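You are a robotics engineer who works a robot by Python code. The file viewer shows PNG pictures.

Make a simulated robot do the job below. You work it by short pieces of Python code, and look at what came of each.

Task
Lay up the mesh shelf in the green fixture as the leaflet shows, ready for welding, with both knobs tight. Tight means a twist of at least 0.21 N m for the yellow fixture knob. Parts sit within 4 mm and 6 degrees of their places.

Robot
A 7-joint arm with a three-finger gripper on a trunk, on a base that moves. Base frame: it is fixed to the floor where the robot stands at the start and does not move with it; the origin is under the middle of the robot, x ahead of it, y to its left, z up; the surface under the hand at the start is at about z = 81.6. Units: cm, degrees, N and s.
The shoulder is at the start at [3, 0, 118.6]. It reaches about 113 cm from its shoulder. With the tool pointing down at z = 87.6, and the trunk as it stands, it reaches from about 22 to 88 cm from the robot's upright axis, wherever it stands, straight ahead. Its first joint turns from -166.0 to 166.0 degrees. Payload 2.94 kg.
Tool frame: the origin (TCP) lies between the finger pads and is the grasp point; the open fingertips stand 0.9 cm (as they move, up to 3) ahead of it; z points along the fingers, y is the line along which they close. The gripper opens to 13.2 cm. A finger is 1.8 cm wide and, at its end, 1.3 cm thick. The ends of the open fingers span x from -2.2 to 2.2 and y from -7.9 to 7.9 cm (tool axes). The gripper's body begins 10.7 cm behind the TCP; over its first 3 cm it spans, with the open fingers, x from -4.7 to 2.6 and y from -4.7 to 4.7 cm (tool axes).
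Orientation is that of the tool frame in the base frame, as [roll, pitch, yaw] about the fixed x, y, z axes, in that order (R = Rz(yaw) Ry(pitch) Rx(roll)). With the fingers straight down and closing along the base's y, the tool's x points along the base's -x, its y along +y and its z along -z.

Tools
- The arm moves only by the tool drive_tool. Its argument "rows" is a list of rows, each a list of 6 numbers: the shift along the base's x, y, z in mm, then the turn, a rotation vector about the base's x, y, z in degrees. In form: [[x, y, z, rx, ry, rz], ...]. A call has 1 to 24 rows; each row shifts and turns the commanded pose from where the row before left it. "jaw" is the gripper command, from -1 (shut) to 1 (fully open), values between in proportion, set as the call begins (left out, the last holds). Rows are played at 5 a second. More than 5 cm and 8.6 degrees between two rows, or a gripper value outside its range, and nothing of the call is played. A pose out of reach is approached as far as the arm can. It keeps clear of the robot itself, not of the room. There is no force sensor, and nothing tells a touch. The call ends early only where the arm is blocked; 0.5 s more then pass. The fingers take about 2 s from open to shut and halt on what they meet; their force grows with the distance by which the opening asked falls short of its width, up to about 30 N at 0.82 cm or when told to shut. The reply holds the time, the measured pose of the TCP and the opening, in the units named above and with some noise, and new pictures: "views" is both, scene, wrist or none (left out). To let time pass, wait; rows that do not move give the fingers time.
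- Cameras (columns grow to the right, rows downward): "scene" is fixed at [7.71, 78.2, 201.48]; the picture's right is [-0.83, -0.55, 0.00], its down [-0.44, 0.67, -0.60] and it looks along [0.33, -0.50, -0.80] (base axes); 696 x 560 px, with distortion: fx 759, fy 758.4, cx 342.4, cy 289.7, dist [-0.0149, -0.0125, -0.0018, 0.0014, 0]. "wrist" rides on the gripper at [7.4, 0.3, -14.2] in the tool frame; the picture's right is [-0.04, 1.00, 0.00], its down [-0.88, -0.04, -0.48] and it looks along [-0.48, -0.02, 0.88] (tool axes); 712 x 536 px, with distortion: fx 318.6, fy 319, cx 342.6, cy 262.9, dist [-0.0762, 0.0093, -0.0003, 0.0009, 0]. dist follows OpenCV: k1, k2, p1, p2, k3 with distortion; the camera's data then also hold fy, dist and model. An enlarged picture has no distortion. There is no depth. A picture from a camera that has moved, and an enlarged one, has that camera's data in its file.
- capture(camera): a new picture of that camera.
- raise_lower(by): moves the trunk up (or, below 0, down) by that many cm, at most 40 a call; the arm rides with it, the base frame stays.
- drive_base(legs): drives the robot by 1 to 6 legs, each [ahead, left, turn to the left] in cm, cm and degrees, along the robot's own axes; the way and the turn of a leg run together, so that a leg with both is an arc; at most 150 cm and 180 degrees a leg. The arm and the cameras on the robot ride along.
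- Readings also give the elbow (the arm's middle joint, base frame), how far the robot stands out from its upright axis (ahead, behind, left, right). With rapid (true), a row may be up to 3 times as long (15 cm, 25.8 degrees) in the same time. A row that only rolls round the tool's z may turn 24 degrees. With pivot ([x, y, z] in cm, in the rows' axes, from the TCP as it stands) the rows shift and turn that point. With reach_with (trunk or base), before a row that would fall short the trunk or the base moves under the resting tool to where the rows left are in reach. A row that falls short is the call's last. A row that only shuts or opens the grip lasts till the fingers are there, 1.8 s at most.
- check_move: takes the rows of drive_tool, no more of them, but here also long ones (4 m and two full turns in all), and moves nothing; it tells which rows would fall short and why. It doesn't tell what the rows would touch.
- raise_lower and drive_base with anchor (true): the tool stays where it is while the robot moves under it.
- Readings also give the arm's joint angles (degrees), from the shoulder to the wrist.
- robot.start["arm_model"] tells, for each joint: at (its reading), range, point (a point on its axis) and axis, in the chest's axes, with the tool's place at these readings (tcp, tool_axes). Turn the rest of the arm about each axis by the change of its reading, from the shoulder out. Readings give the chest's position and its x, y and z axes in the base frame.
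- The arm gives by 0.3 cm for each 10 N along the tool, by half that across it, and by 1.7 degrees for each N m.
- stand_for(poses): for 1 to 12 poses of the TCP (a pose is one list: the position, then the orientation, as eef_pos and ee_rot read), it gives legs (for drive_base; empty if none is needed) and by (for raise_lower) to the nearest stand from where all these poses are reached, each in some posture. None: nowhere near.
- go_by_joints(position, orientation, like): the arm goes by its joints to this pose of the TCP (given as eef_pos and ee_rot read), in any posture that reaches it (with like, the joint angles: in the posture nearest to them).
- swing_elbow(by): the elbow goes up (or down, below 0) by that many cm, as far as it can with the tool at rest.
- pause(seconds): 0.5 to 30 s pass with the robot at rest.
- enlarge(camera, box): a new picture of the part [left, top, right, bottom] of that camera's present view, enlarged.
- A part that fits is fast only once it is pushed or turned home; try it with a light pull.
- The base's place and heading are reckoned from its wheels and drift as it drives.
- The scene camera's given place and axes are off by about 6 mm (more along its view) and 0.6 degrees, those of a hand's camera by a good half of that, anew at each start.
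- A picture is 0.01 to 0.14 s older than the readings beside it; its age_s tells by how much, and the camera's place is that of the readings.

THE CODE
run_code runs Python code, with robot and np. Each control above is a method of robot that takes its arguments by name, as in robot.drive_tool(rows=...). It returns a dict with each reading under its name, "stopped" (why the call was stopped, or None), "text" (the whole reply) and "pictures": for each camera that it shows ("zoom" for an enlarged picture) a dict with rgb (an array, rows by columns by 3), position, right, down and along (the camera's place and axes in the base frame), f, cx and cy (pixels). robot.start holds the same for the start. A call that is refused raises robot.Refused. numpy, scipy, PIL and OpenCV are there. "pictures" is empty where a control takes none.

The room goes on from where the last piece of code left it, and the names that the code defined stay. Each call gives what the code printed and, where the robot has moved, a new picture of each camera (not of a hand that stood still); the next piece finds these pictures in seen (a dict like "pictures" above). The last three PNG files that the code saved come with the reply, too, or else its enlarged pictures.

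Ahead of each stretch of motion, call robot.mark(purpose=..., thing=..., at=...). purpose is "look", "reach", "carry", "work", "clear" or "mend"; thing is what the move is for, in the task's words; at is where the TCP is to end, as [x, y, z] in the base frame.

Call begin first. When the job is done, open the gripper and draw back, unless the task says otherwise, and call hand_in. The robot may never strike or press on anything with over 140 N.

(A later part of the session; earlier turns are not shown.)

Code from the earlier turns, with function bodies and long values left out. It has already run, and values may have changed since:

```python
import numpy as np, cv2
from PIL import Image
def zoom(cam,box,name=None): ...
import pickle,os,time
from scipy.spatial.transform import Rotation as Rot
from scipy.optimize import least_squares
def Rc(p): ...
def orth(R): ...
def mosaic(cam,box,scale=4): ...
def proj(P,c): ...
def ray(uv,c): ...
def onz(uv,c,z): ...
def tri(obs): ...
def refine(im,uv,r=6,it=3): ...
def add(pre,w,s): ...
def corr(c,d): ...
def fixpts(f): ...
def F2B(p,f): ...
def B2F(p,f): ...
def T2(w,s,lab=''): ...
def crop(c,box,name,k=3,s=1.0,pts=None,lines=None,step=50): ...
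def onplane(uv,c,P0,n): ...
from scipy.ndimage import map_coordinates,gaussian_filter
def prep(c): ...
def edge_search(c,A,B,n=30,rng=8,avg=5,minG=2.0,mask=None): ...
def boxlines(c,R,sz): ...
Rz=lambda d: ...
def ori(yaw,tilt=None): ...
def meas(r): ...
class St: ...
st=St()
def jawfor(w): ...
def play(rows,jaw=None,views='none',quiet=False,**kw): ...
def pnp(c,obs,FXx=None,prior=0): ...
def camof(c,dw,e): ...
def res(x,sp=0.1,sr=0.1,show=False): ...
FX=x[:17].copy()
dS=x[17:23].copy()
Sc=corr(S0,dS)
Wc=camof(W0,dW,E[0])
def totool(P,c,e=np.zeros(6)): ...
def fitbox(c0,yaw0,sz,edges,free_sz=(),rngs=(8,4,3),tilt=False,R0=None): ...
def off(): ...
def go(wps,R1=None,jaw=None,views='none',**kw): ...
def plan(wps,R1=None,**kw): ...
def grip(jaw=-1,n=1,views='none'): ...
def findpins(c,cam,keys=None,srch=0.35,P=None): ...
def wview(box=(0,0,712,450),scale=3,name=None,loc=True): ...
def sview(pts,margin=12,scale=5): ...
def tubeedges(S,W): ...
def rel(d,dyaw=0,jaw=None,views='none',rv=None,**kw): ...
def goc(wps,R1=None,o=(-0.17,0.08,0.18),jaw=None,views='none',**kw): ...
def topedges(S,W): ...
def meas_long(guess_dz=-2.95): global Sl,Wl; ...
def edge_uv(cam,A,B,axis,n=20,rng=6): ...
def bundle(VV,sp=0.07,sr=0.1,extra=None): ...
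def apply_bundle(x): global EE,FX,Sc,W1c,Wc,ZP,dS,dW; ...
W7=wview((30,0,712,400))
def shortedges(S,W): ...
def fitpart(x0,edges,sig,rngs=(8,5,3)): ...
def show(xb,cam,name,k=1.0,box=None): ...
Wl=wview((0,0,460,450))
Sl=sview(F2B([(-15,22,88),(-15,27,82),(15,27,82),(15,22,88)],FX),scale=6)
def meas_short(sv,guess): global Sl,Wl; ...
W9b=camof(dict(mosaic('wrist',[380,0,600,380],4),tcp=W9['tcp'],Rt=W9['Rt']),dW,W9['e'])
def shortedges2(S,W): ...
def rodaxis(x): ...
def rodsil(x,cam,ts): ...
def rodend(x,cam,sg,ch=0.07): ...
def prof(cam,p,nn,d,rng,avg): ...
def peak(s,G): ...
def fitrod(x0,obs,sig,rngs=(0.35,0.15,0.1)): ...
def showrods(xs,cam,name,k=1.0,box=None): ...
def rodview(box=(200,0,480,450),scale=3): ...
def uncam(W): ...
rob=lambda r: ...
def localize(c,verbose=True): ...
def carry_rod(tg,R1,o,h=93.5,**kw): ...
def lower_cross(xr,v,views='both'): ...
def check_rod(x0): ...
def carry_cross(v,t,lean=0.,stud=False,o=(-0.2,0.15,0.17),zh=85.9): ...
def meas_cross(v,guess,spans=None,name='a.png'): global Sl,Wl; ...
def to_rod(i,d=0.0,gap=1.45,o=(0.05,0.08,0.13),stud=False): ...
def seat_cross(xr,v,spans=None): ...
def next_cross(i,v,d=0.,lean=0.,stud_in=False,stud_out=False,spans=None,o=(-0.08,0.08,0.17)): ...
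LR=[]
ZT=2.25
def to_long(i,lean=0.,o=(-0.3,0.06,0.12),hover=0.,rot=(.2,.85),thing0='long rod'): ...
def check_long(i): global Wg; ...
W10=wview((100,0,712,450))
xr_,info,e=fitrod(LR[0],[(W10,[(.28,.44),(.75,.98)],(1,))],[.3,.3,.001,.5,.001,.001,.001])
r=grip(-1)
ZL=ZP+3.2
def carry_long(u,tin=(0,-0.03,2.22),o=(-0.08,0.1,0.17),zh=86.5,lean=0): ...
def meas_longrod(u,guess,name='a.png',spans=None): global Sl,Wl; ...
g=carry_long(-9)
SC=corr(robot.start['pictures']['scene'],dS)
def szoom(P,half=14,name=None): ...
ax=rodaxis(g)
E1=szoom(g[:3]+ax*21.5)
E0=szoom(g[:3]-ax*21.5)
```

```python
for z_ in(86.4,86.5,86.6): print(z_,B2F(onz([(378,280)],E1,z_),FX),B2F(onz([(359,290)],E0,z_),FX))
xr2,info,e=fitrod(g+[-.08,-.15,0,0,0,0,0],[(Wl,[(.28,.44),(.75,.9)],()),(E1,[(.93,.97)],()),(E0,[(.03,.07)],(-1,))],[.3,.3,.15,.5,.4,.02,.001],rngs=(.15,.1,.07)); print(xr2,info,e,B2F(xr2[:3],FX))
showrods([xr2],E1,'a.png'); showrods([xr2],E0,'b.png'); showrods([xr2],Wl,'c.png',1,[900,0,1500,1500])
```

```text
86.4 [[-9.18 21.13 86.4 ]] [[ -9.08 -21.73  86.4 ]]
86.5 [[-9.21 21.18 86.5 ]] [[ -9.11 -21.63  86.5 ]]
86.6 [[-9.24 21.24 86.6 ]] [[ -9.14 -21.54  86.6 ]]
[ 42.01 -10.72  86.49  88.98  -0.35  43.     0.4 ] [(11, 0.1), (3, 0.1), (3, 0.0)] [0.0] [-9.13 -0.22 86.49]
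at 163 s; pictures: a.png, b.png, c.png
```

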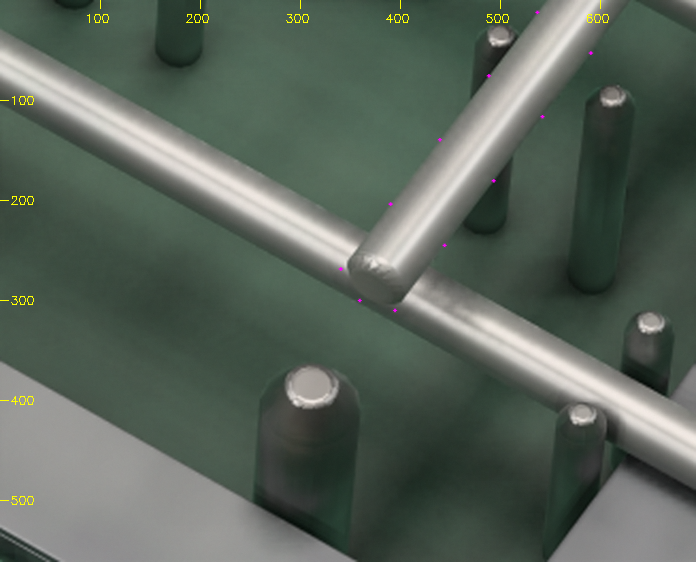

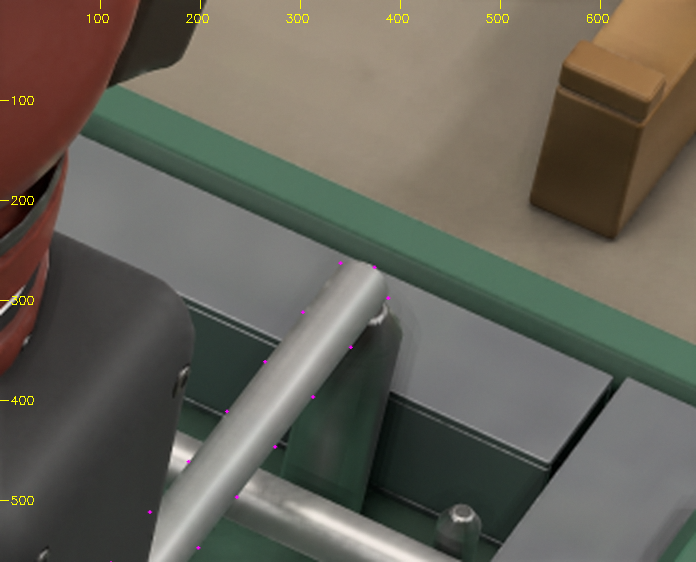

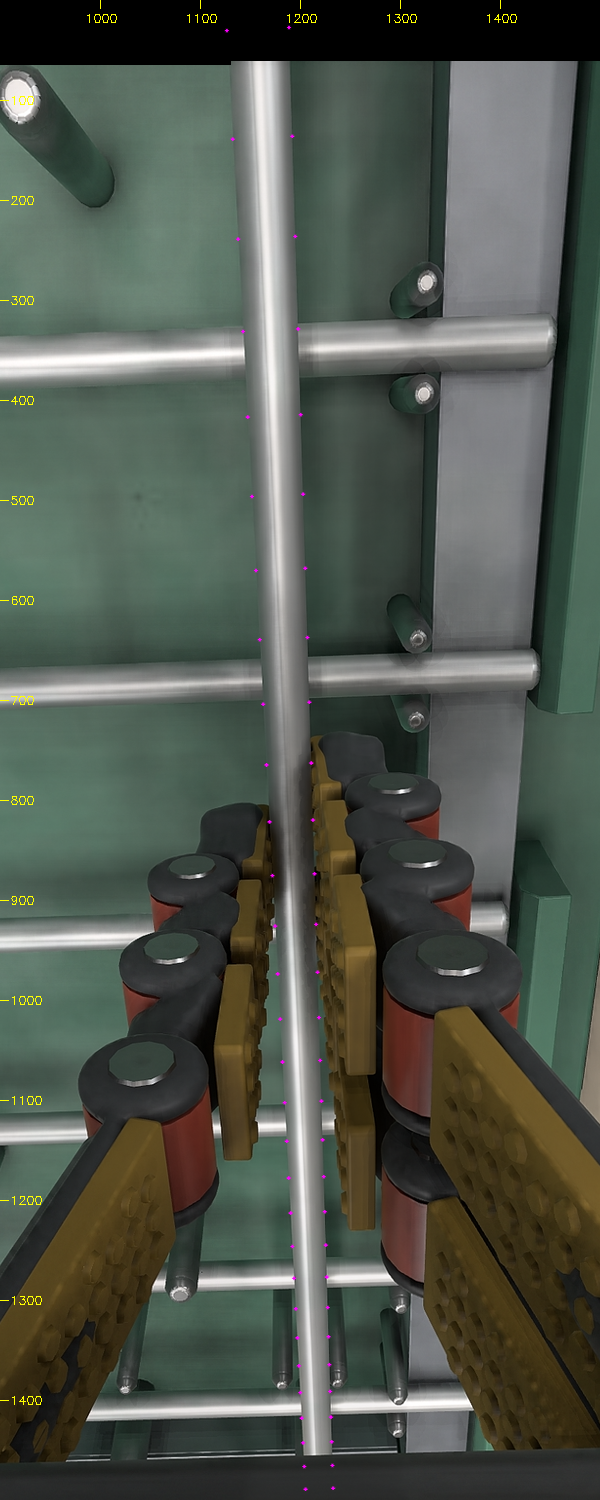

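```python
def meas_longrod(u,guess):
    global Wl,E0,E1
    Wl=wview((0,0,712,450)); ax=rodaxis(guess); E1=szoom(guess[:3]+ax*21.5); E0=szoom(guess[:3]-ax*21.5)
    x1,info,e=fitrod(guess,[(Wl,[(.28,.44),(.75,.9)],())],[.3,.001,.001,.5,.001,.001,.001],rngs=(.3,.1))
    x1[5]=42.9
    xr,info,e=fitrod(x1,[(Wl,[(.28,.44),(.75,.9)],()),(E1,[(.93,.97)],()),(E0,[(.03,.07)],(-1,))],[.3,.3,.1,.5,.25,.001,.001],rngs=(.25,.1,.07))
    f=B2F(xr[:3],FX); print(xr,info,e); print('fix',f,'du',round(f[0]-u,2),'yaw',round(xr[3]-90-FX[2],2),'pitch',round(xr[4],2),'in tool',totool(xr[:3],Wl,Wl['e']))
    showrods([xr],E1,'a.png'); showrods([xr],E0,'b.png')
    A=np.array(Image.open('a.png'));B=np.array(Image.open('b.png')); h=min(len(A),len(B)); Image.fromarray(np.hstack([A[:h],B[:h]])).save('a.png'); os.remove('b.png')
    return xr
def lower_long(xr,u):
    d=F2B([u,0,ZL+0.0],FX)-xr[:3]; assert np.abs(d[:2]).max()<0.6
    return rel([(d[0],d[1],d[2]*0.3),d],rv=[0,0,-(xr[3]-90-FX[2])],v=3.5,acc=12,rot=(0,.4),blend=0.3,views='both')
xr=xr2.copy(); xr[1]-=0.04; xr[2]=86.46
r=lower_long(xr,-9); print(r['eef_pos'])
x2=meas_longrod(-9,np.r_[F2B([-9,0,ZL],FX),88.96,0,43,.4])
```

```text
t 164.1 n 4 cmd [ 42.32 -10.35  86.91] meas-cmd [-0.17 -0.    0.12] [-0.05  0.25  0.38] gap 0.78 j [15.0, 6.5, 45.1, 109.3, 0.1, 19.0, -104.2] base [0.05, -0.34, -0.1] [0.43, 0.02, 118.81]
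[42.15, -10.35, 87.03]
pins 10 / 10 rms 1.2 tool err [ 0.03 -0.    0.03 -0.03  0.01  0.06]
[ 42.09 -10.57  84.98  89.    -0.2   42.9    0.4 ] [(11, 0.0), (3, 0.3), (3, 0.2)] [-0.0]
fix [-9.05 -0.06 84.98] du -0.05 yaw 0.04 pitch -0.2 in tool [0.21 0.08 2.08]
at 164 s; pictures: scene, wrist, a.png
```

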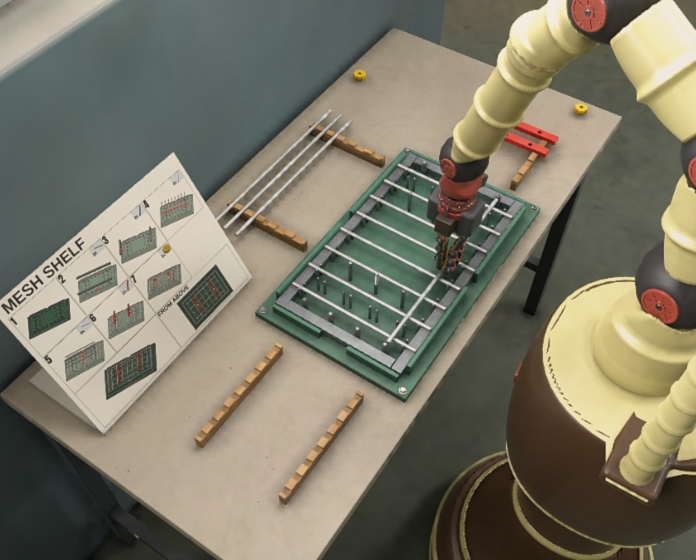

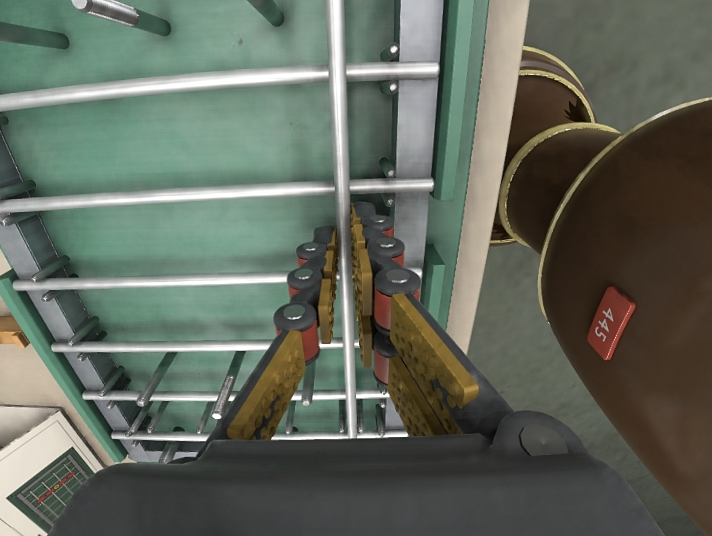

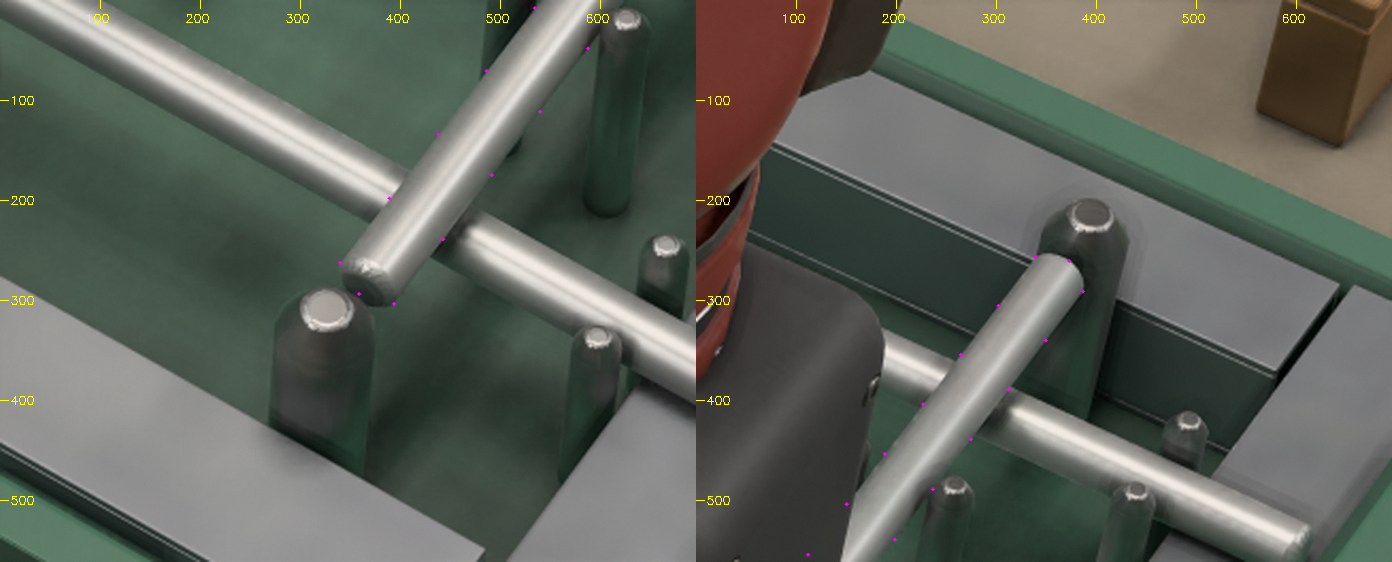

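```python
t=to_long(1,o=(-0.27,0.03,0.17))
w=zoom('wrist',[290,170,410,260],'a.png')
```

```text
t 164.9 n 1 cmd [ 42.32 -10.35  86.91] meas-cmd [-0.16 -0.04  0.09] [ 0.25 -0.06  0.28] gap 1.43 j [15.3, 6.4, 45.2, 109.3, 1.3, 18.7, -105.6] base [0.05, -0.34, -0.1] [0.4, 0.03, 118.82]
t 168.4 n 15 cmd [ 82.87 -17.31  84.81] meas-cmd [-0.09 -0.19  0.12] [0.  0.2 0.2] gap 1.43 j [12.4, 65.1, 12.4, 42.0, 0.1, 60.1, -101.6] base [0.05, -0.34, -0.1] [0.85, -0.07, 118.84]
[82.78, -17.5, 84.93] [179.9, 0.0, -90.9]
rod in tool [-0.21  0.36  2.2 ] yaw 88.97 tool yaw 89.1 [(11, 0.1)]
at 168 s; pictures: scene, wrist, a.png
```

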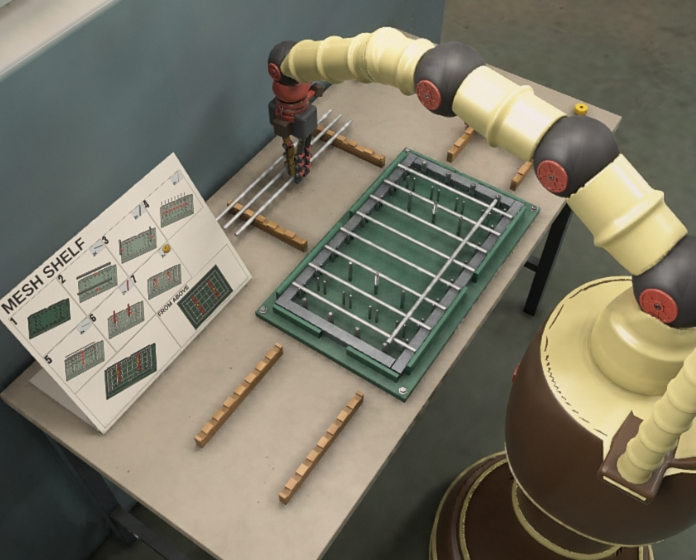

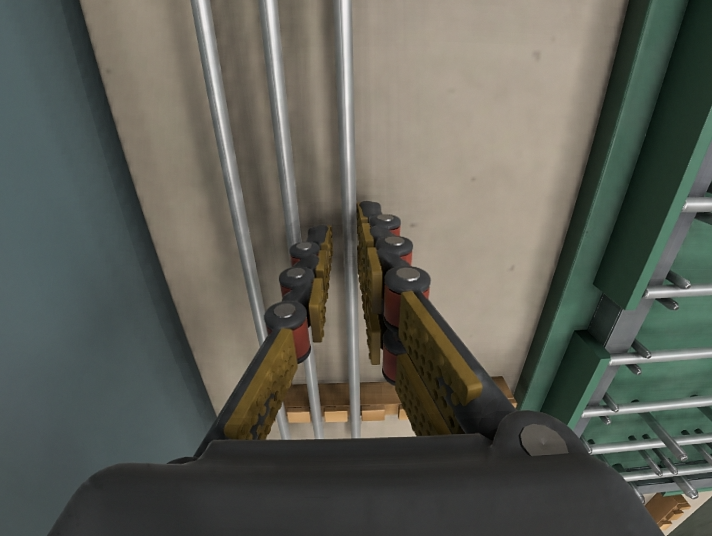

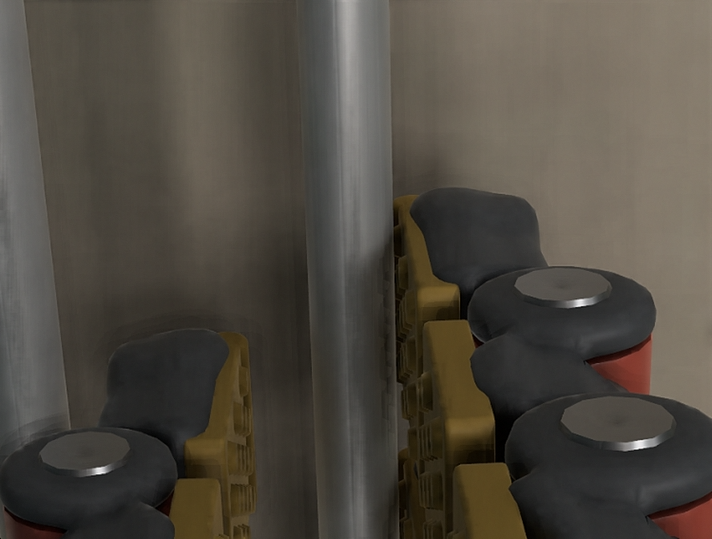

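```python
r=rel([(-0.36,0.1,0)]); t=check_long(1); print(r['eef_pos'])
r=grip(-1); assert 0.6<r['finger_gap']<0.9
p,R=meas(r); tin=(p[1]-LR[1][1],0.0,2.2); print(tin)
g=carry_long(-3,tin=tin,o=(-0.17,-0.05,0.17))
xr=meas_longrod(-3,g)
```

```text
t 170.2 n 2 cmd [ 82.51 -17.21  84.81] meas-cmd [-0.05 -0.1   0.21] [0.  0.2 0.2] gap 1.43 j [12.4, 63.9, 13.2, 43.3, 0.1, 59.3, -101.5] base [0.05, -0.34, -0.1] [0.83, -0.06, 118.84]
rod in tool [-0.03 -0.07  2.29] yaw 88.82 tool yaw 89.1 [(11, 0.0)]
[82.46, -17.31, 85.02]
t 171.1 n 1 cmd [ 82.51 -17.21  84.81] meas-cmd [-0.14 -0.18  0.07] [0.  0.2 0.2] gap 0.74 j [12.4, 64.0, 13.1, 43.2, 0.1, 59.3, -101.6] base [0.05, -0.34, -0.1] [0.88, -0.07, 118.83]
(np.float64(-0.10999999999999943), 0.0, 2.2)
t 175.4 n 15 cmd [ 48.31 -10.67  88.53] meas-cmd [-0.11  0.05  0.23] [-0.05  0.35  0.36] gap 0.74 j [13.5, 12.2, 39.1, 103.7, 0.1, 24.9, -102.6] base [0.05, -0.34, -0.1] [0.57, -0.05, 118.87]
[48.2, -10.62, 88.76] [179.8, 0.0, -90.9]
pins 8 / 8 rms 0.5 tool err [ 0.08  0.14 -0.01  0.    0.04  0.06]
[ 48.13 -10.56  86.6   89.04  -0.2   42.9    0.4 ] [(11, 0.1), (3, 0.1), (3, 0.0)] [-0.0]
fix [-3.01  0.05 86.6 ] du -0.01 yaw 0.09 pitch -0.2 in tool [0.08 0.14 2.15]
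at 175 s; pictures: scene, wrist, a.png
```

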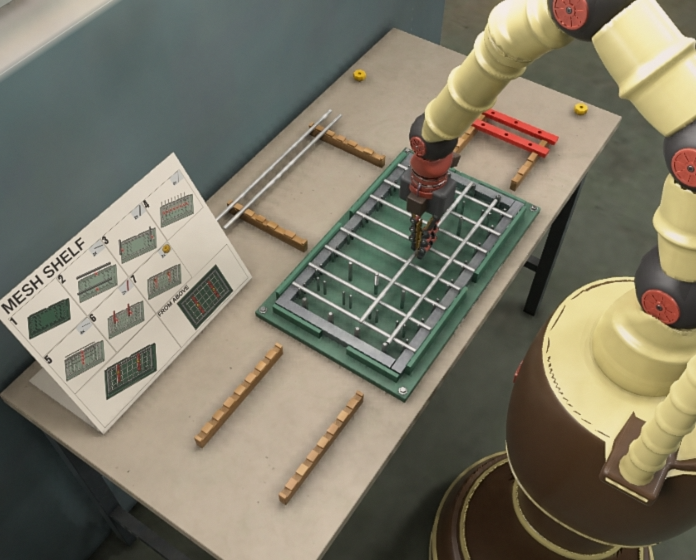

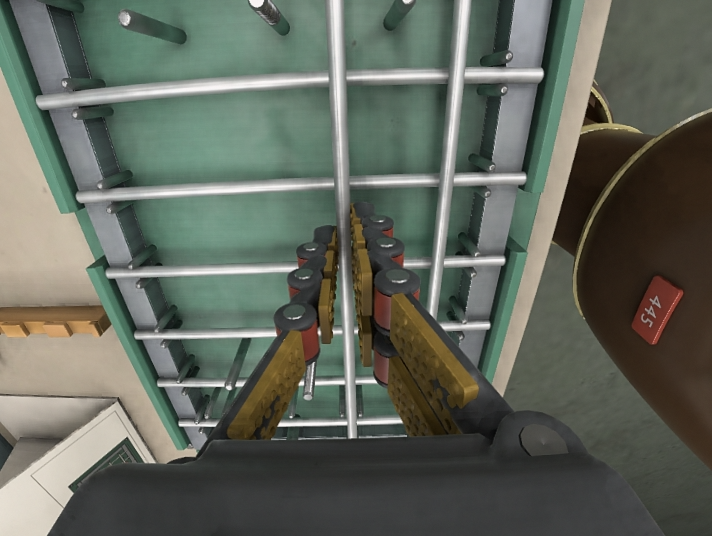

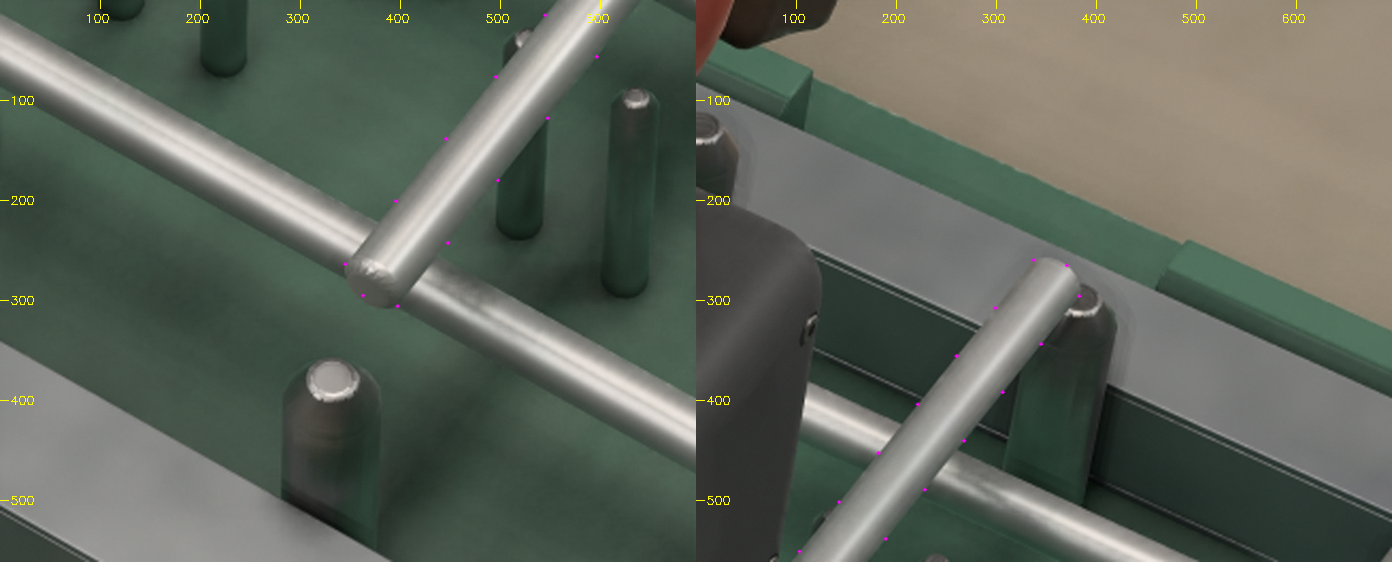

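```python
def seat_long(xr,u):
    xr=xr.copy(); xr[2]-=0.07
    lower_long(xr,u)
    x2=meas_longrod(u,np.r_[F2B([u,0,ZL],FX),88.96,0,43,.4]); f=B2F(x2[:3],FX)
    assert abs(f[0]-u)<0.2 and abs(f[1])<0.3 and f[2]<ZL+0.3,'not seated'
seat_long(xr,-3)
t=to_long(2,lean=6,o=(-0.1,-0.1,0.15),hover=1.9)
```

```text
t 176.6 n 4 cmd [ 48.32 -10.72  86.82] meas-cmd [-0.19 -0.15  0.1 ] [-0.05  0.35  0.45] gap 0.74 j [13.6, 14.5, 39.4, 103.1, 0.1, 22.9, -102.7] base [0.05, -0.34, -0.1] [0.59, -0.06, 118.87]
pins 6 / 7 rms 0.5 tool err [-0.04 -0.02  0.08  0.01 -0.02  0.05]
[ 48.2  -10.74  84.75  89.05  -0.14  42.9    0.4 ] [(11, 0.1), (3, 0.1), (3, 0.1)] [-0.0]
fix [-2.94 -0.13 84.75] du 0.06 yaw 0.1 pitch -0.14 in tool [-0.15 -0.12  2.25]
t 177.5 n 1 cmd [ 48.32 -10.72  86.82] meas-cmd [-0.2  -0.1   0.18] [0.15 0.25 0.15] gap 1.4 j [13.7, 14.4, 39.4, 103.2, 0.4, 22.9, -103.0] base [0.05, -0.34, -0.1] [0.55, -0.05, 118.88]
t 181.3 n 13 cmd [ 85.61 -17.24  86.72] meas-cmd [-0.19 -0.03  0.03] [-0.11  0.1  -0.11] gap 1.4 j [12.3, 62.7, 13.3, 43.2, 1.6, 54.5, -102.0] base [0.05, -0.34, -0.1] [0.85, -0.05, 118.83]
[85.42, -17.27, 86.75] [-174.0, 0.0, -91.2]
rod in tool [0.06 0.13 4.03] yaw 88.88 tool yaw 88.8 [(11, 0.1)]
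at 181 s; pictures: scene, wrist, a.png
```

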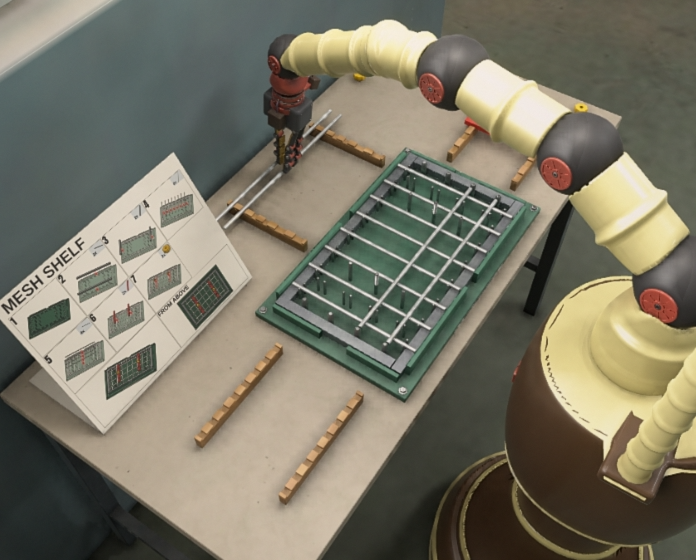

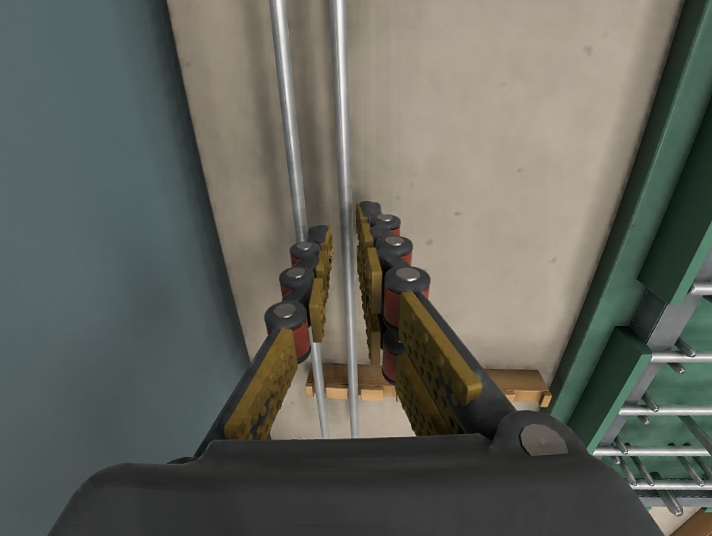

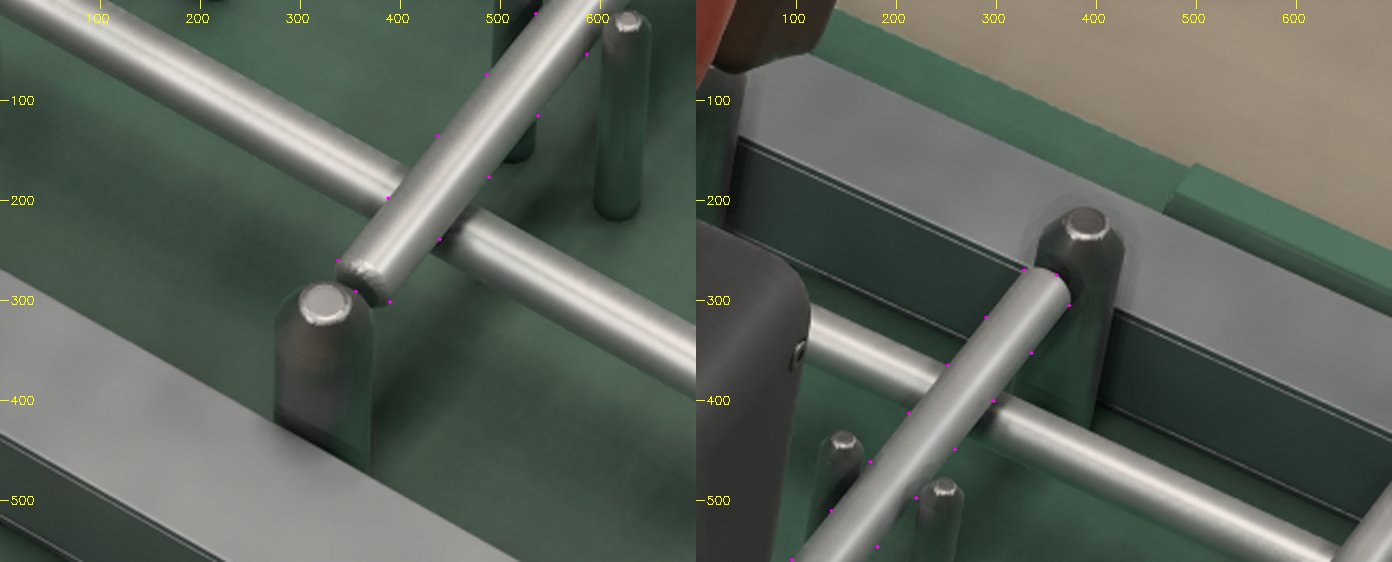

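```python
def take_long(i,t,u,lean,o=(-0.15,0.03,0.17)):
    d=st.R.apply([t[0]*0.7,t[1],t[2]-ZT]); print('step',d)
    r=rel([(d[0],d[1],d[2])],v=6,acc=20); t=check_long(i); assert abs(t[1])<0.25
    r=grip(-1); assert 0.6<r['finger_gap']<0.9
    p,R=meas(r); tin=(p[1]-LR[i][1]+0.08,0.0,2.2); print(tin)
    g=carry_long(u,tin=tin,o=o,lean=lean)
    return meas_longrod(u,g)
xr=take_long(2,t,3,6)
```

```text
step [ 0.05 -0.04 -1.78]
t 182.3 n 3 cmd [ 85.67 -17.28  84.93] meas-cmd [-0.15 -0.1   0.1 ] [-0.01  0.1  -0.11] gap 1.4 j [12.4, 64.4, 13.3, 42.3, 1.6, 53.8, -102.1] base [0.05, -0.34, -0.1] [0.86, -0.05, 118.83]
rod in tool [-0.04  0.15  2.3 ] yaw 88.91 tool yaw 88.8 [(11, 0.0)]
t 183.3 n 1 cmd [ 85.67 -17.28  84.93] meas-cmd [-0.15 -0.14  0.08] [0.09 0.2  0.09] gap 0.74 j [12.4, 64.5, 13.2, 42.1, 1.6, 54.0, -102.1] base [0.05, -0.34, -0.1] [0.86, -0.06, 118.82]
(np.float64(-1.8457457784393227e-15), 0.0, 2.2)
t 187.2 n 14 cmd [ 54.29 -10.75  88.53] meas-cmd [-0.12  0.    0.14] [-0.05  0.05  0.26] gap 0.74 j [12.0, 17.9, 36.9, 95.4, 0.1, 29.4, -101.0] base [0.05, -0.34, -0.1] [0.63, -0.02, 118.71]
[54.17, -10.75, 88.67] [-179.9, 0.0, -91.0]
pins 11 / 11 rms 1.1 tool err [-0.14 -0.02 -0.04 -0.    0.07 -0.04]
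[ 54.12 -10.61  86.58  88.81  -0.46  42.9    0.4 ] [(11, 0.2), (3, 0.1), (3, 0.2)] [0.0]
fix [ 2.98  0.11 86.58] du -0.02 yaw -0.15 pitch -0.46 in tool [-0.16 -0.09  2.05]
at 187 s; pictures: scene, wrist, a.png
```

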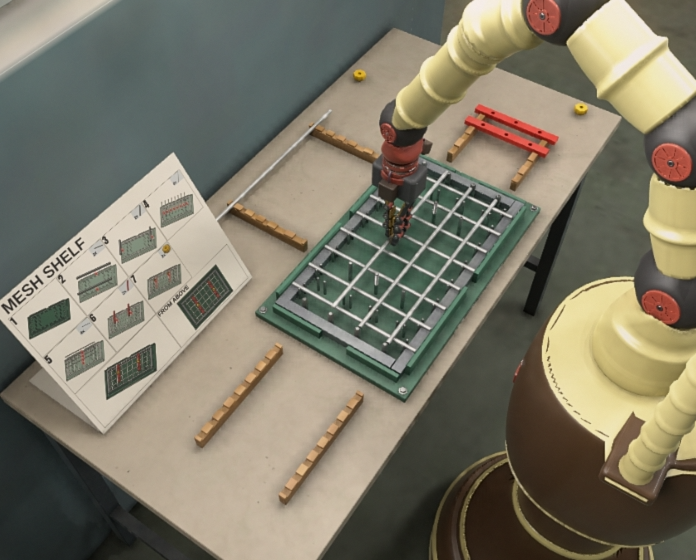

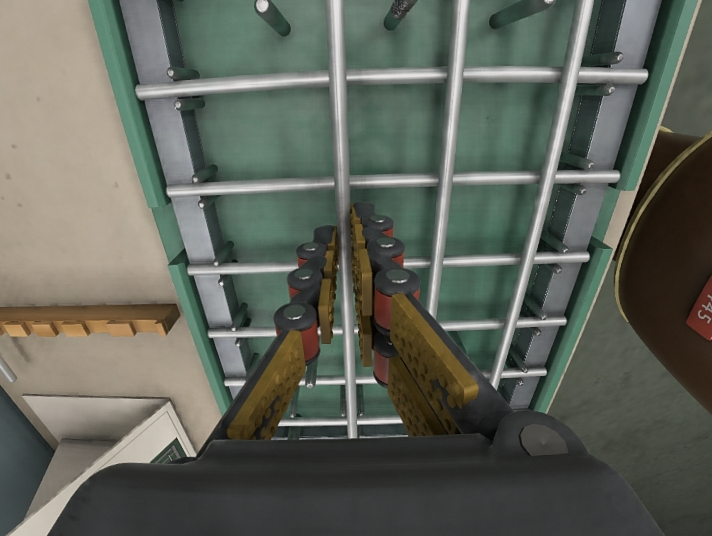

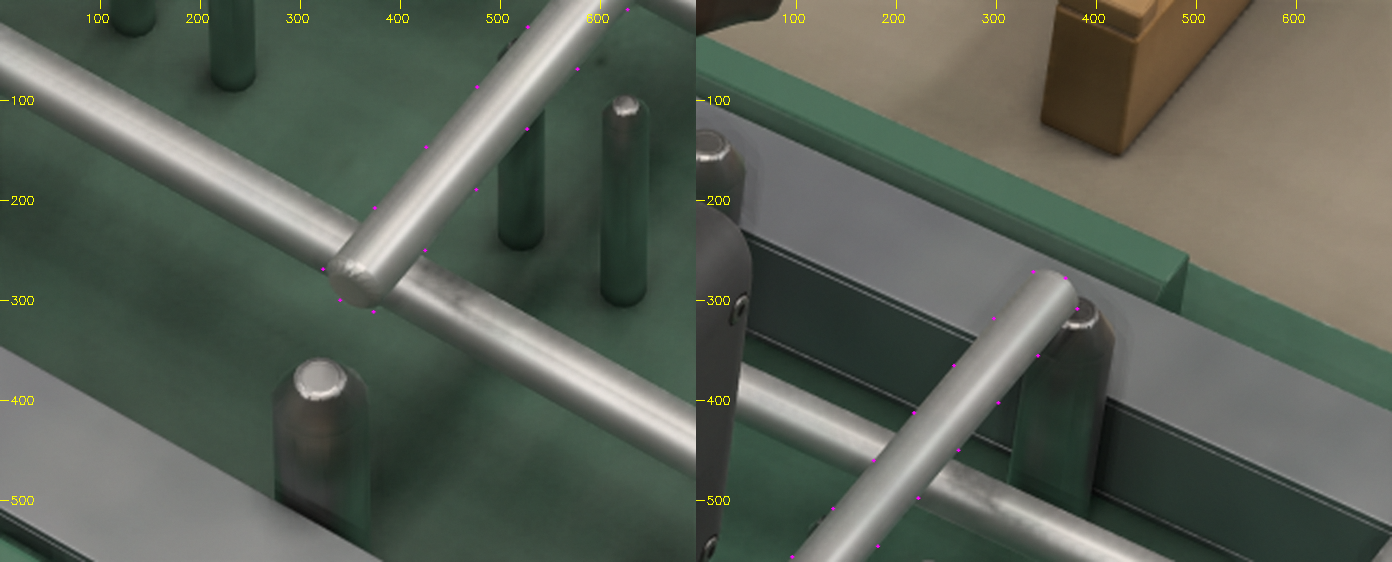

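```python
xr[1]-=0.04
seat_long(xr,3)
t=to_long(3,lean=12,o=(-0.1,-0.1,0.1),hover=1.9)
os.rename('a.png','c.png')
xr=take_long(3,t,9,12,o=(-0.15,0.05,0.17))
```

```text
t 188.7 n 4 cmd [ 54.3  -10.83  86.84] meas-cmd [-0.04  0.03  0.14] [-0.05  0.05  0.01] gap 0.74 j [12.2, 19.6, 37.7, 94.6, 0.1, 27.8, -101.2] base [0.05, -0.34, -0.1] [0.63, -0.02, 118.7]
pins 9 / 10 rms 0.94 tool err [-0.01 -0.04  0.1   0.02  0.07 -0.08]
[ 54.13 -10.71  84.85  88.8   -0.46  42.9    0.4 ] [(11, 0.2), (3, 0.2), (3, 0.3)] [-0.0]
fix [ 2.99  0.01 84.85] du -0.01 yaw -0.16 pitch -0.46 in tool [-0.13  0.13  2.23]
t 189.8 n 1 cmd [ 54.3  -10.83  86.84] meas-cmd [-0.05 -0.08  0.17] [-0.15  0.15  0.11] gap 1.42 j [12.1, 19.7, 37.6, 94.4, 0.0, 28.0, -101.1] base [0.05, -0.34, -0.1] [0.62, -0.02, 118.71]
t 192.7 n 12 cmd [ 88.28 -17.31  86.73] meas-cmd [ 0.15 -0.13  0.13] [-0.02  0.4  -0.02] gap 1.42 j [12.4, 63.2, 14.0, 41.3, 3.3, 49.6, -103.2] base [0.05, -0.34, -0.1] [0.83, -0.06, 118.9]
[88.43, -17.44, 86.86] [-168.3, 0.2, -91.1]
rod in tool [-0.02  0.73  4.07] yaw 88.91 tool yaw 88.9 [(11, 0.0)]
step [-0.33  0.03 -1.93]
t 194.6 n 4 cmd [ 87.95 -17.28  84.8 ] meas-cmd [-0.01 -0.13  0.03] [-0.12  0.3  -0.02] gap 1.42 j [12.4, 63.7, 15.0, 41.8, 3.4, 47.6, -103.4] base [0.05, -0.34, -0.1] [0.84, -0.06, 118.89]
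rod in tool [-0.01 -0.18  2.18] yaw 88.82 tool yaw 88.9 [(11, 0.0)]
t 195.6 n 1 cmd [ 87.95 -17.28  84.8 ] meas-cmd [ 0.01 -0.12  0.14] [-0.13  0.2   0.08] gap 0.76 j [12.4, 63.7, 14.9, 41.7, 3.5, 47.6, -103.5] base [0.05, -0.34, -0.1] [0.94, -0.14, 118.89]
(np.float64(0.09000000000000156), 0.0, 2.2)
t 199.3 n 13 cmd [ 60.29 -10.79  88.53] meas-cmd [-0.19 -0.18 -0.02] [-0.05  0.15  0.06] gap 0.76 j [11.0, 24.4, 34.6, 86.1, 0.2, 34.6, -100.1] base [0.05, -0.34, -0.1] [0.67, -0.11, 118.87]
[60.1, -10.97, 88.51] [-180.0, 0.0, -91.2]
pins 13 / 15 rms 0.94 tool err [ 0.03  0.03 -0.03  0.01  0.12 -0.05]
[ 60.08 -10.83  86.36  88.78  -0.34  42.9    0.4 ] [(11, 0.1), (3, 0.4), (3, 0.1)] [0.0]
fix [ 8.95  0.01 86.36] du -0.05 yaw -0.18 pitch -0.34 in tool [-0.12  0.05  2.12]
at 199 s; pictures: scene, wrist, c.png, a.png
```

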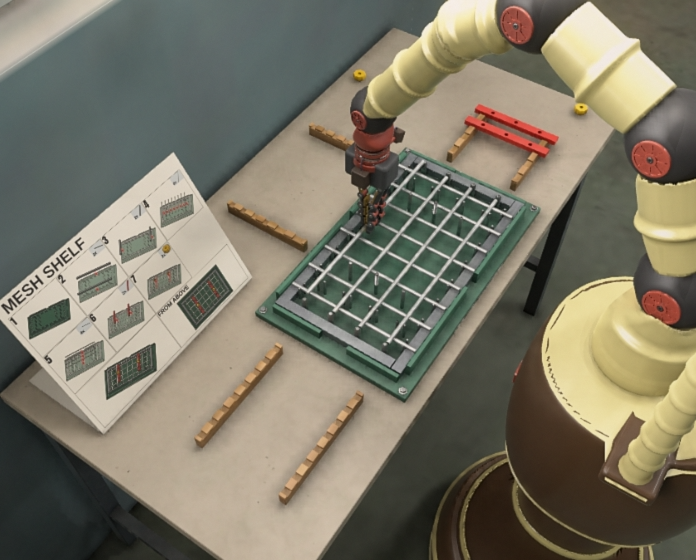

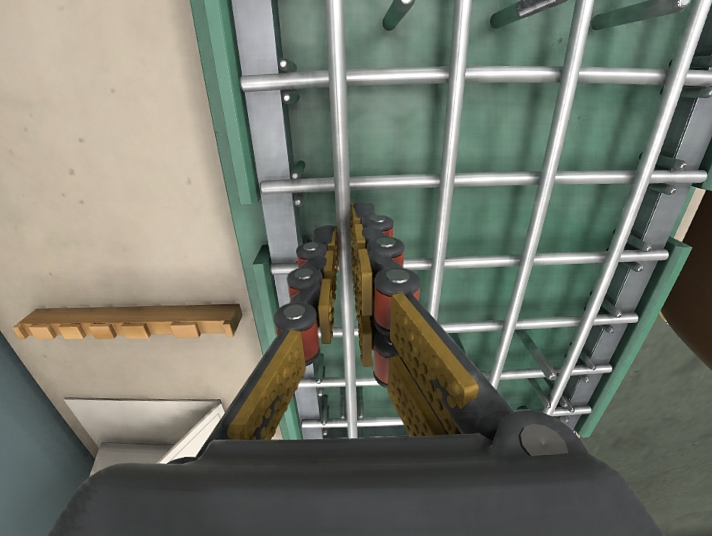

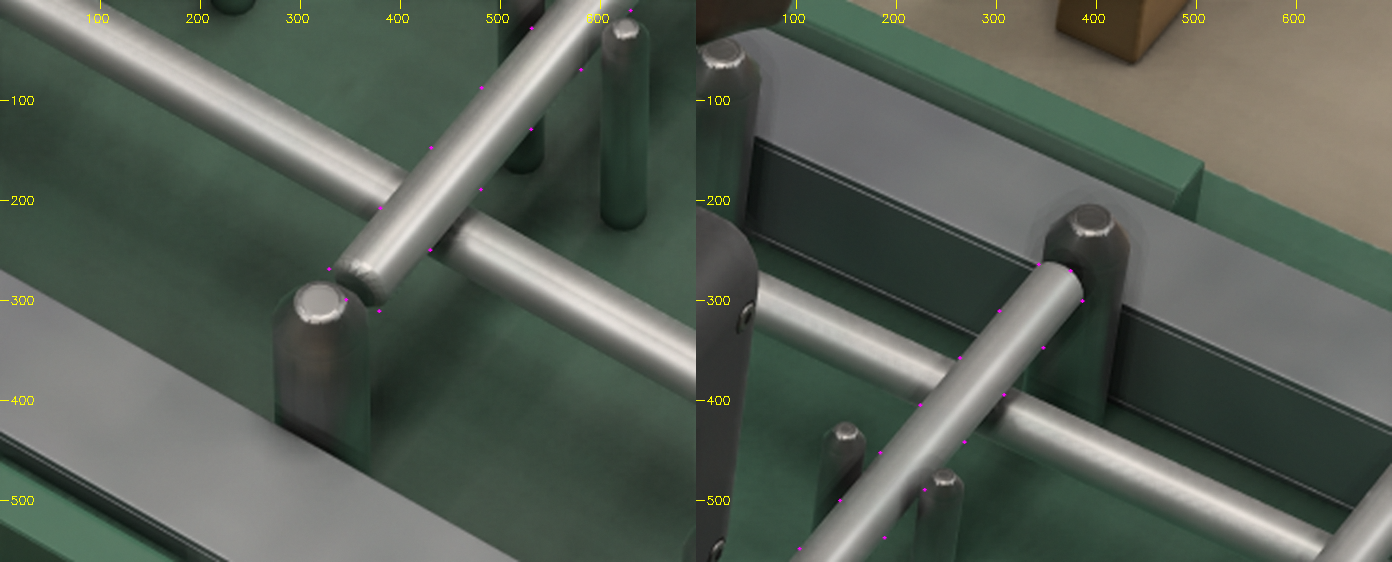

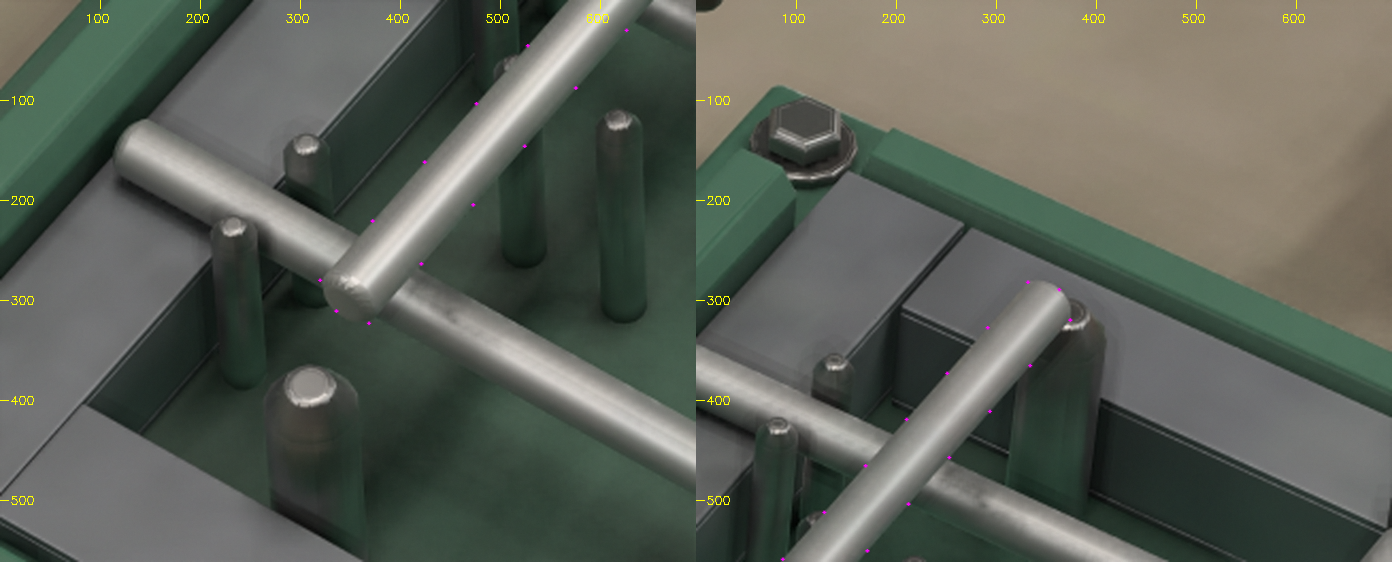

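```python
seat_long(xr,9)
def holecentre(cam,P,r=0.48):
    """fit the rim of a dark hole on the level plane through P"""
    P=np.array(P,float); x=np.r_[P[:2],r]; sm=prep(cam)
    for rg in(0.3,0.15,0.1):
        pts=[]
        for a in np.linspace(0,2*np.pi,36,endpoint=False):
            s=np.linspace(x[2]-rg,x[2]+rg,41); Q=np.c_[x[0]+s*np.cos(a),x[1]+s*np.sin(a),np.full(41,P[2])]; uv=proj(Q,cam)
            v=map_coordinates(sm[...,0]-sm[...,1],[uv[:,1],uv[:,0]],order=1); gq=np.gradient(v); i=np.argmax(gq)
            pts.append(Q[i,:2])
        pts=np.array(pts); x=least_squares(lambda x:np.hypot(pts[:,0]-x[0],pts[:,1]-x[1])-x[2],x,loss='cauchy',f_scale=0.02).x
    return x
for nm,y_ in(('b1',-53.08),('b2',-58.05)):
    for du in(-6,0,6):
        P0=np.array([49.35-(nm=='b2')*.09+du,y_-du*0.018,83.62])
        print(nm,du,[holecentre(c_,P0) for c_ in(W7,W9b,Sc)])
```

```text
t 200.4 n 4 cmd [ 60.34 -10.8   87.07] meas-cmd [-0.25 -0.02  0.11] [-0.05  0.15 -0.12] gap 0.76 j [10.9, 25.6, 35.1, 85.5, 0.2, 33.4, -100.0] base [0.05, -0.34, -0.1] [0.68, -0.11, 118.87]
pins 9 / 12 rms 0.73 tool err [ 0.02 -0.02  0.09 -0.    0.1  -0.04]
[ 60.16 -10.76  84.93  88.8   -0.38  42.9    0.4 ] [(11, 0.1), (3, 0.1), (3, 0.3)] [0.0]
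fix [ 9.02  0.07 84.93] du 0.02 yaw -0.16 pitch -0.38 in tool [-0.08 -0.05  2.34]
b1 -6 [array([ 43.34, -52.96,   0.48]), array([ 43.25, -53.04,   0.55]), array([ 43.37, -53.03,   0.46])]
b1 0 [array([ 49.3 , -53.08,   0.48]), array([ 49.37, -53.03,   0.49]), array([ 49.37, -53.12,   0.47])]
b1 6 [array([ 55.28, -53.2 ,   0.48]), array([ 55.35, -53.13,   0.48]), array([ 55.38, -53.21,   0.45])]
b2 -6 [array([ 43.24, -57.92,   0.48]), array([ 43.31, -57.9 ,   0.48]), array([ 43.31, -58.02,   0.46])]
b2 0 [array([ 49.2 , -58.05,   0.48]), array([ 49.29, -58.  ,   0.48]), array([ 49.28, -58.14,   0.46])]
b2 6 [array([ 55.18, -58.17,   0.48]), array([ 55.26, -58.1 ,   0.48]), array([ 55.28, -58.21,   0.46])]
at 200 s; pictures: scene, wrist, a.png
```

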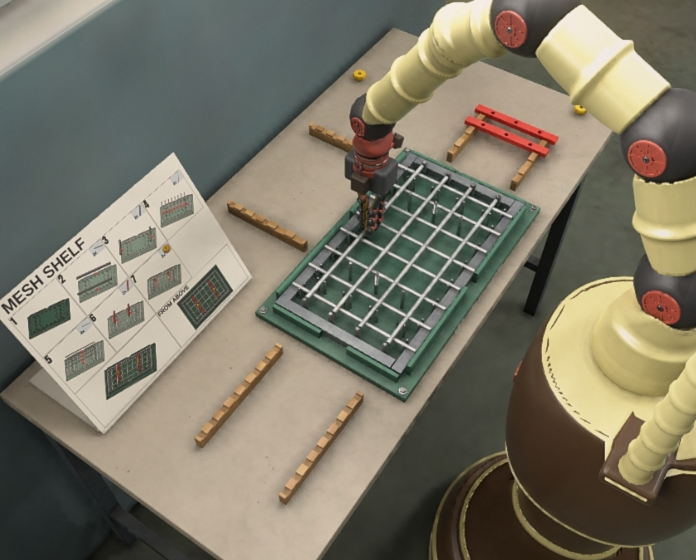

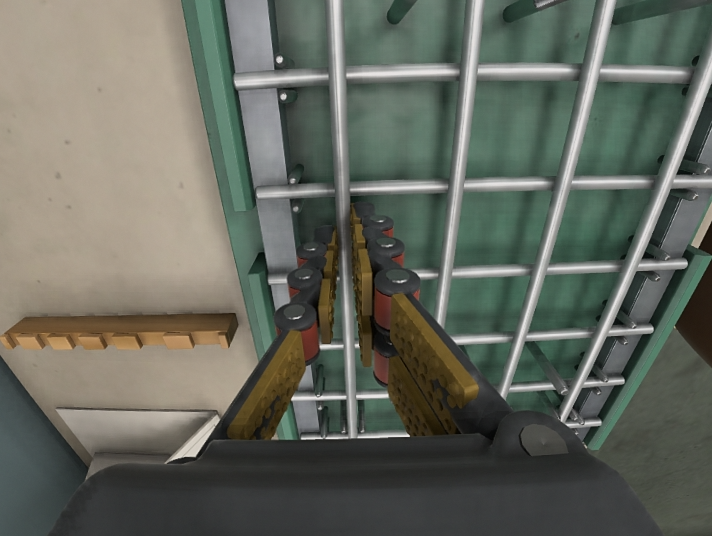

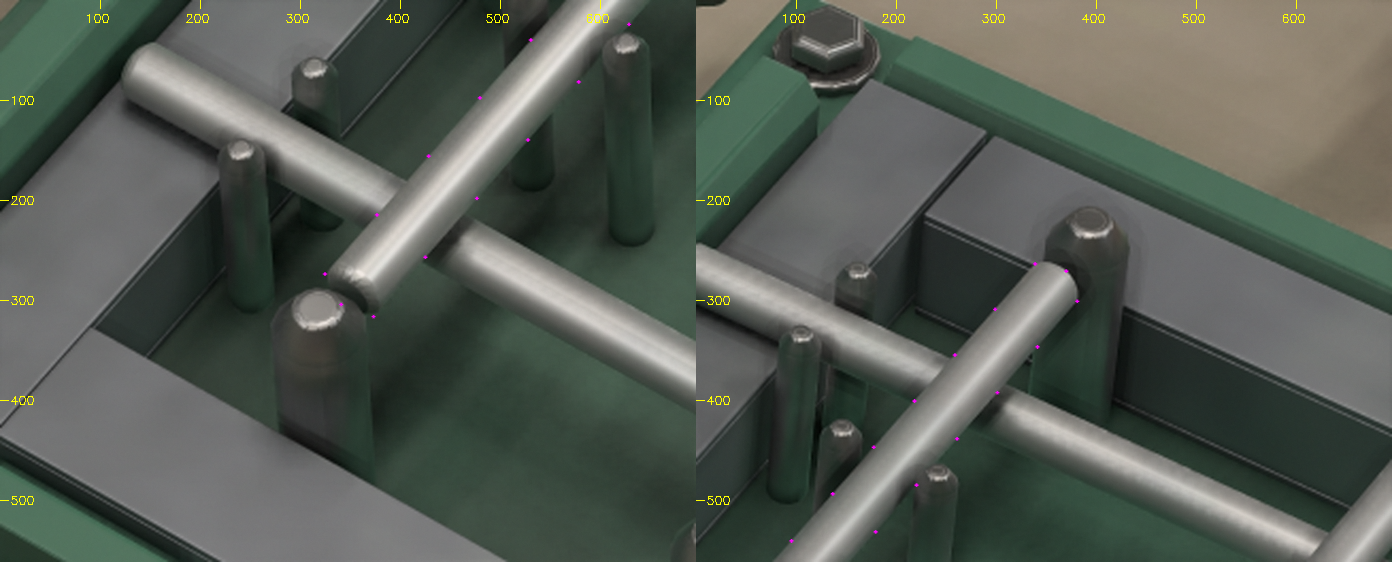

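```python
BAR=[np.array([49.34,-53.07,83.62]),np.array([49.25,-58.05,83.62])]
def to_bar(i,thing0,o=(-0.1,0.0,0.1),h=94.,rot=(.12,.9),vb=3.5):
    p,R=meas(st.last)
    robot.mark(purpose='clear',thing=thing0,at=[p[0],p[1],h])
    grip(jawfor(3.2))
    g=BAR[i]+[0,0,1.95]; o=np.array(o)
    robot.mark(purpose='reach',thing='red bar',at=g.tolist())
    rows=plan([(st.p[0],st.p[1],h),(g[0]-o[0],g[1]-o[1],92.5),g-o+[0,0,2.2]],ori(-1.3),v=23.5,acc=40,w=42,blend=[(vb,6),(7,4)],rot=rot)
    r=play(rows,views='both'); print(r['eef_pos'],r['ee_rot'])
    global Wg
    Wg=wview((260,0,430,400),scale=4,loc=False)
    H=[holecentre(Wg,BAR[i]+[du,-du*.018,0]) for du in(-6,0,6)]; print(H)
    c=np.r_[np.mean([h_[:2] for h_ in H],0),83.62]; t=totool(c,Wg); print('bar top centre in tool',t,'yaw',np.degrees(np.arctan2(H[2][1]-H[0][1],H[2][0]-H[0][0])))
    return t
t=to_bar(0,'long rod')
```

```text
t 201.3 n 1 cmd [ 60.34 -10.8   87.07] meas-cmd [-0.16 -0.08  0.04] [-0.05  0.15 -0.12] gap 3.2 j [11.0, 25.7, 35.1, 85.4, 0.2, 33.6, -100.0] base [0.05, -0.34, -0.1] [0.66, -0.11, 118.88]
t 205.8 n 17 cmd [ 49.44 -53.07  87.67] meas-cmd [-0.07 -0.19 -0.08] [ 0.1 -0.   0.1] gap 3.2 j [49.0, 41.6, 26.0, 65.7, 0.2, 46.4, -48.0] base [0.05, -0.34, -0.1] [0.47, -0.28, 118.76]
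[49.37, -53.26, 87.59] [179.9, 0.0, 178.8]
[array([ 43.34, -53.11,   0.48]), array([ 49.3 , -53.21,   0.48]), array([ 55.26, -53.31,   0.48])]
bar top centre in tool [0.07 0.04 3.97] yaw -1.0032395886950836
at 206 s; pictures: scene, wrist, 1156_zoom.png, 1157_zoom.png, 1158_zoom.png
```

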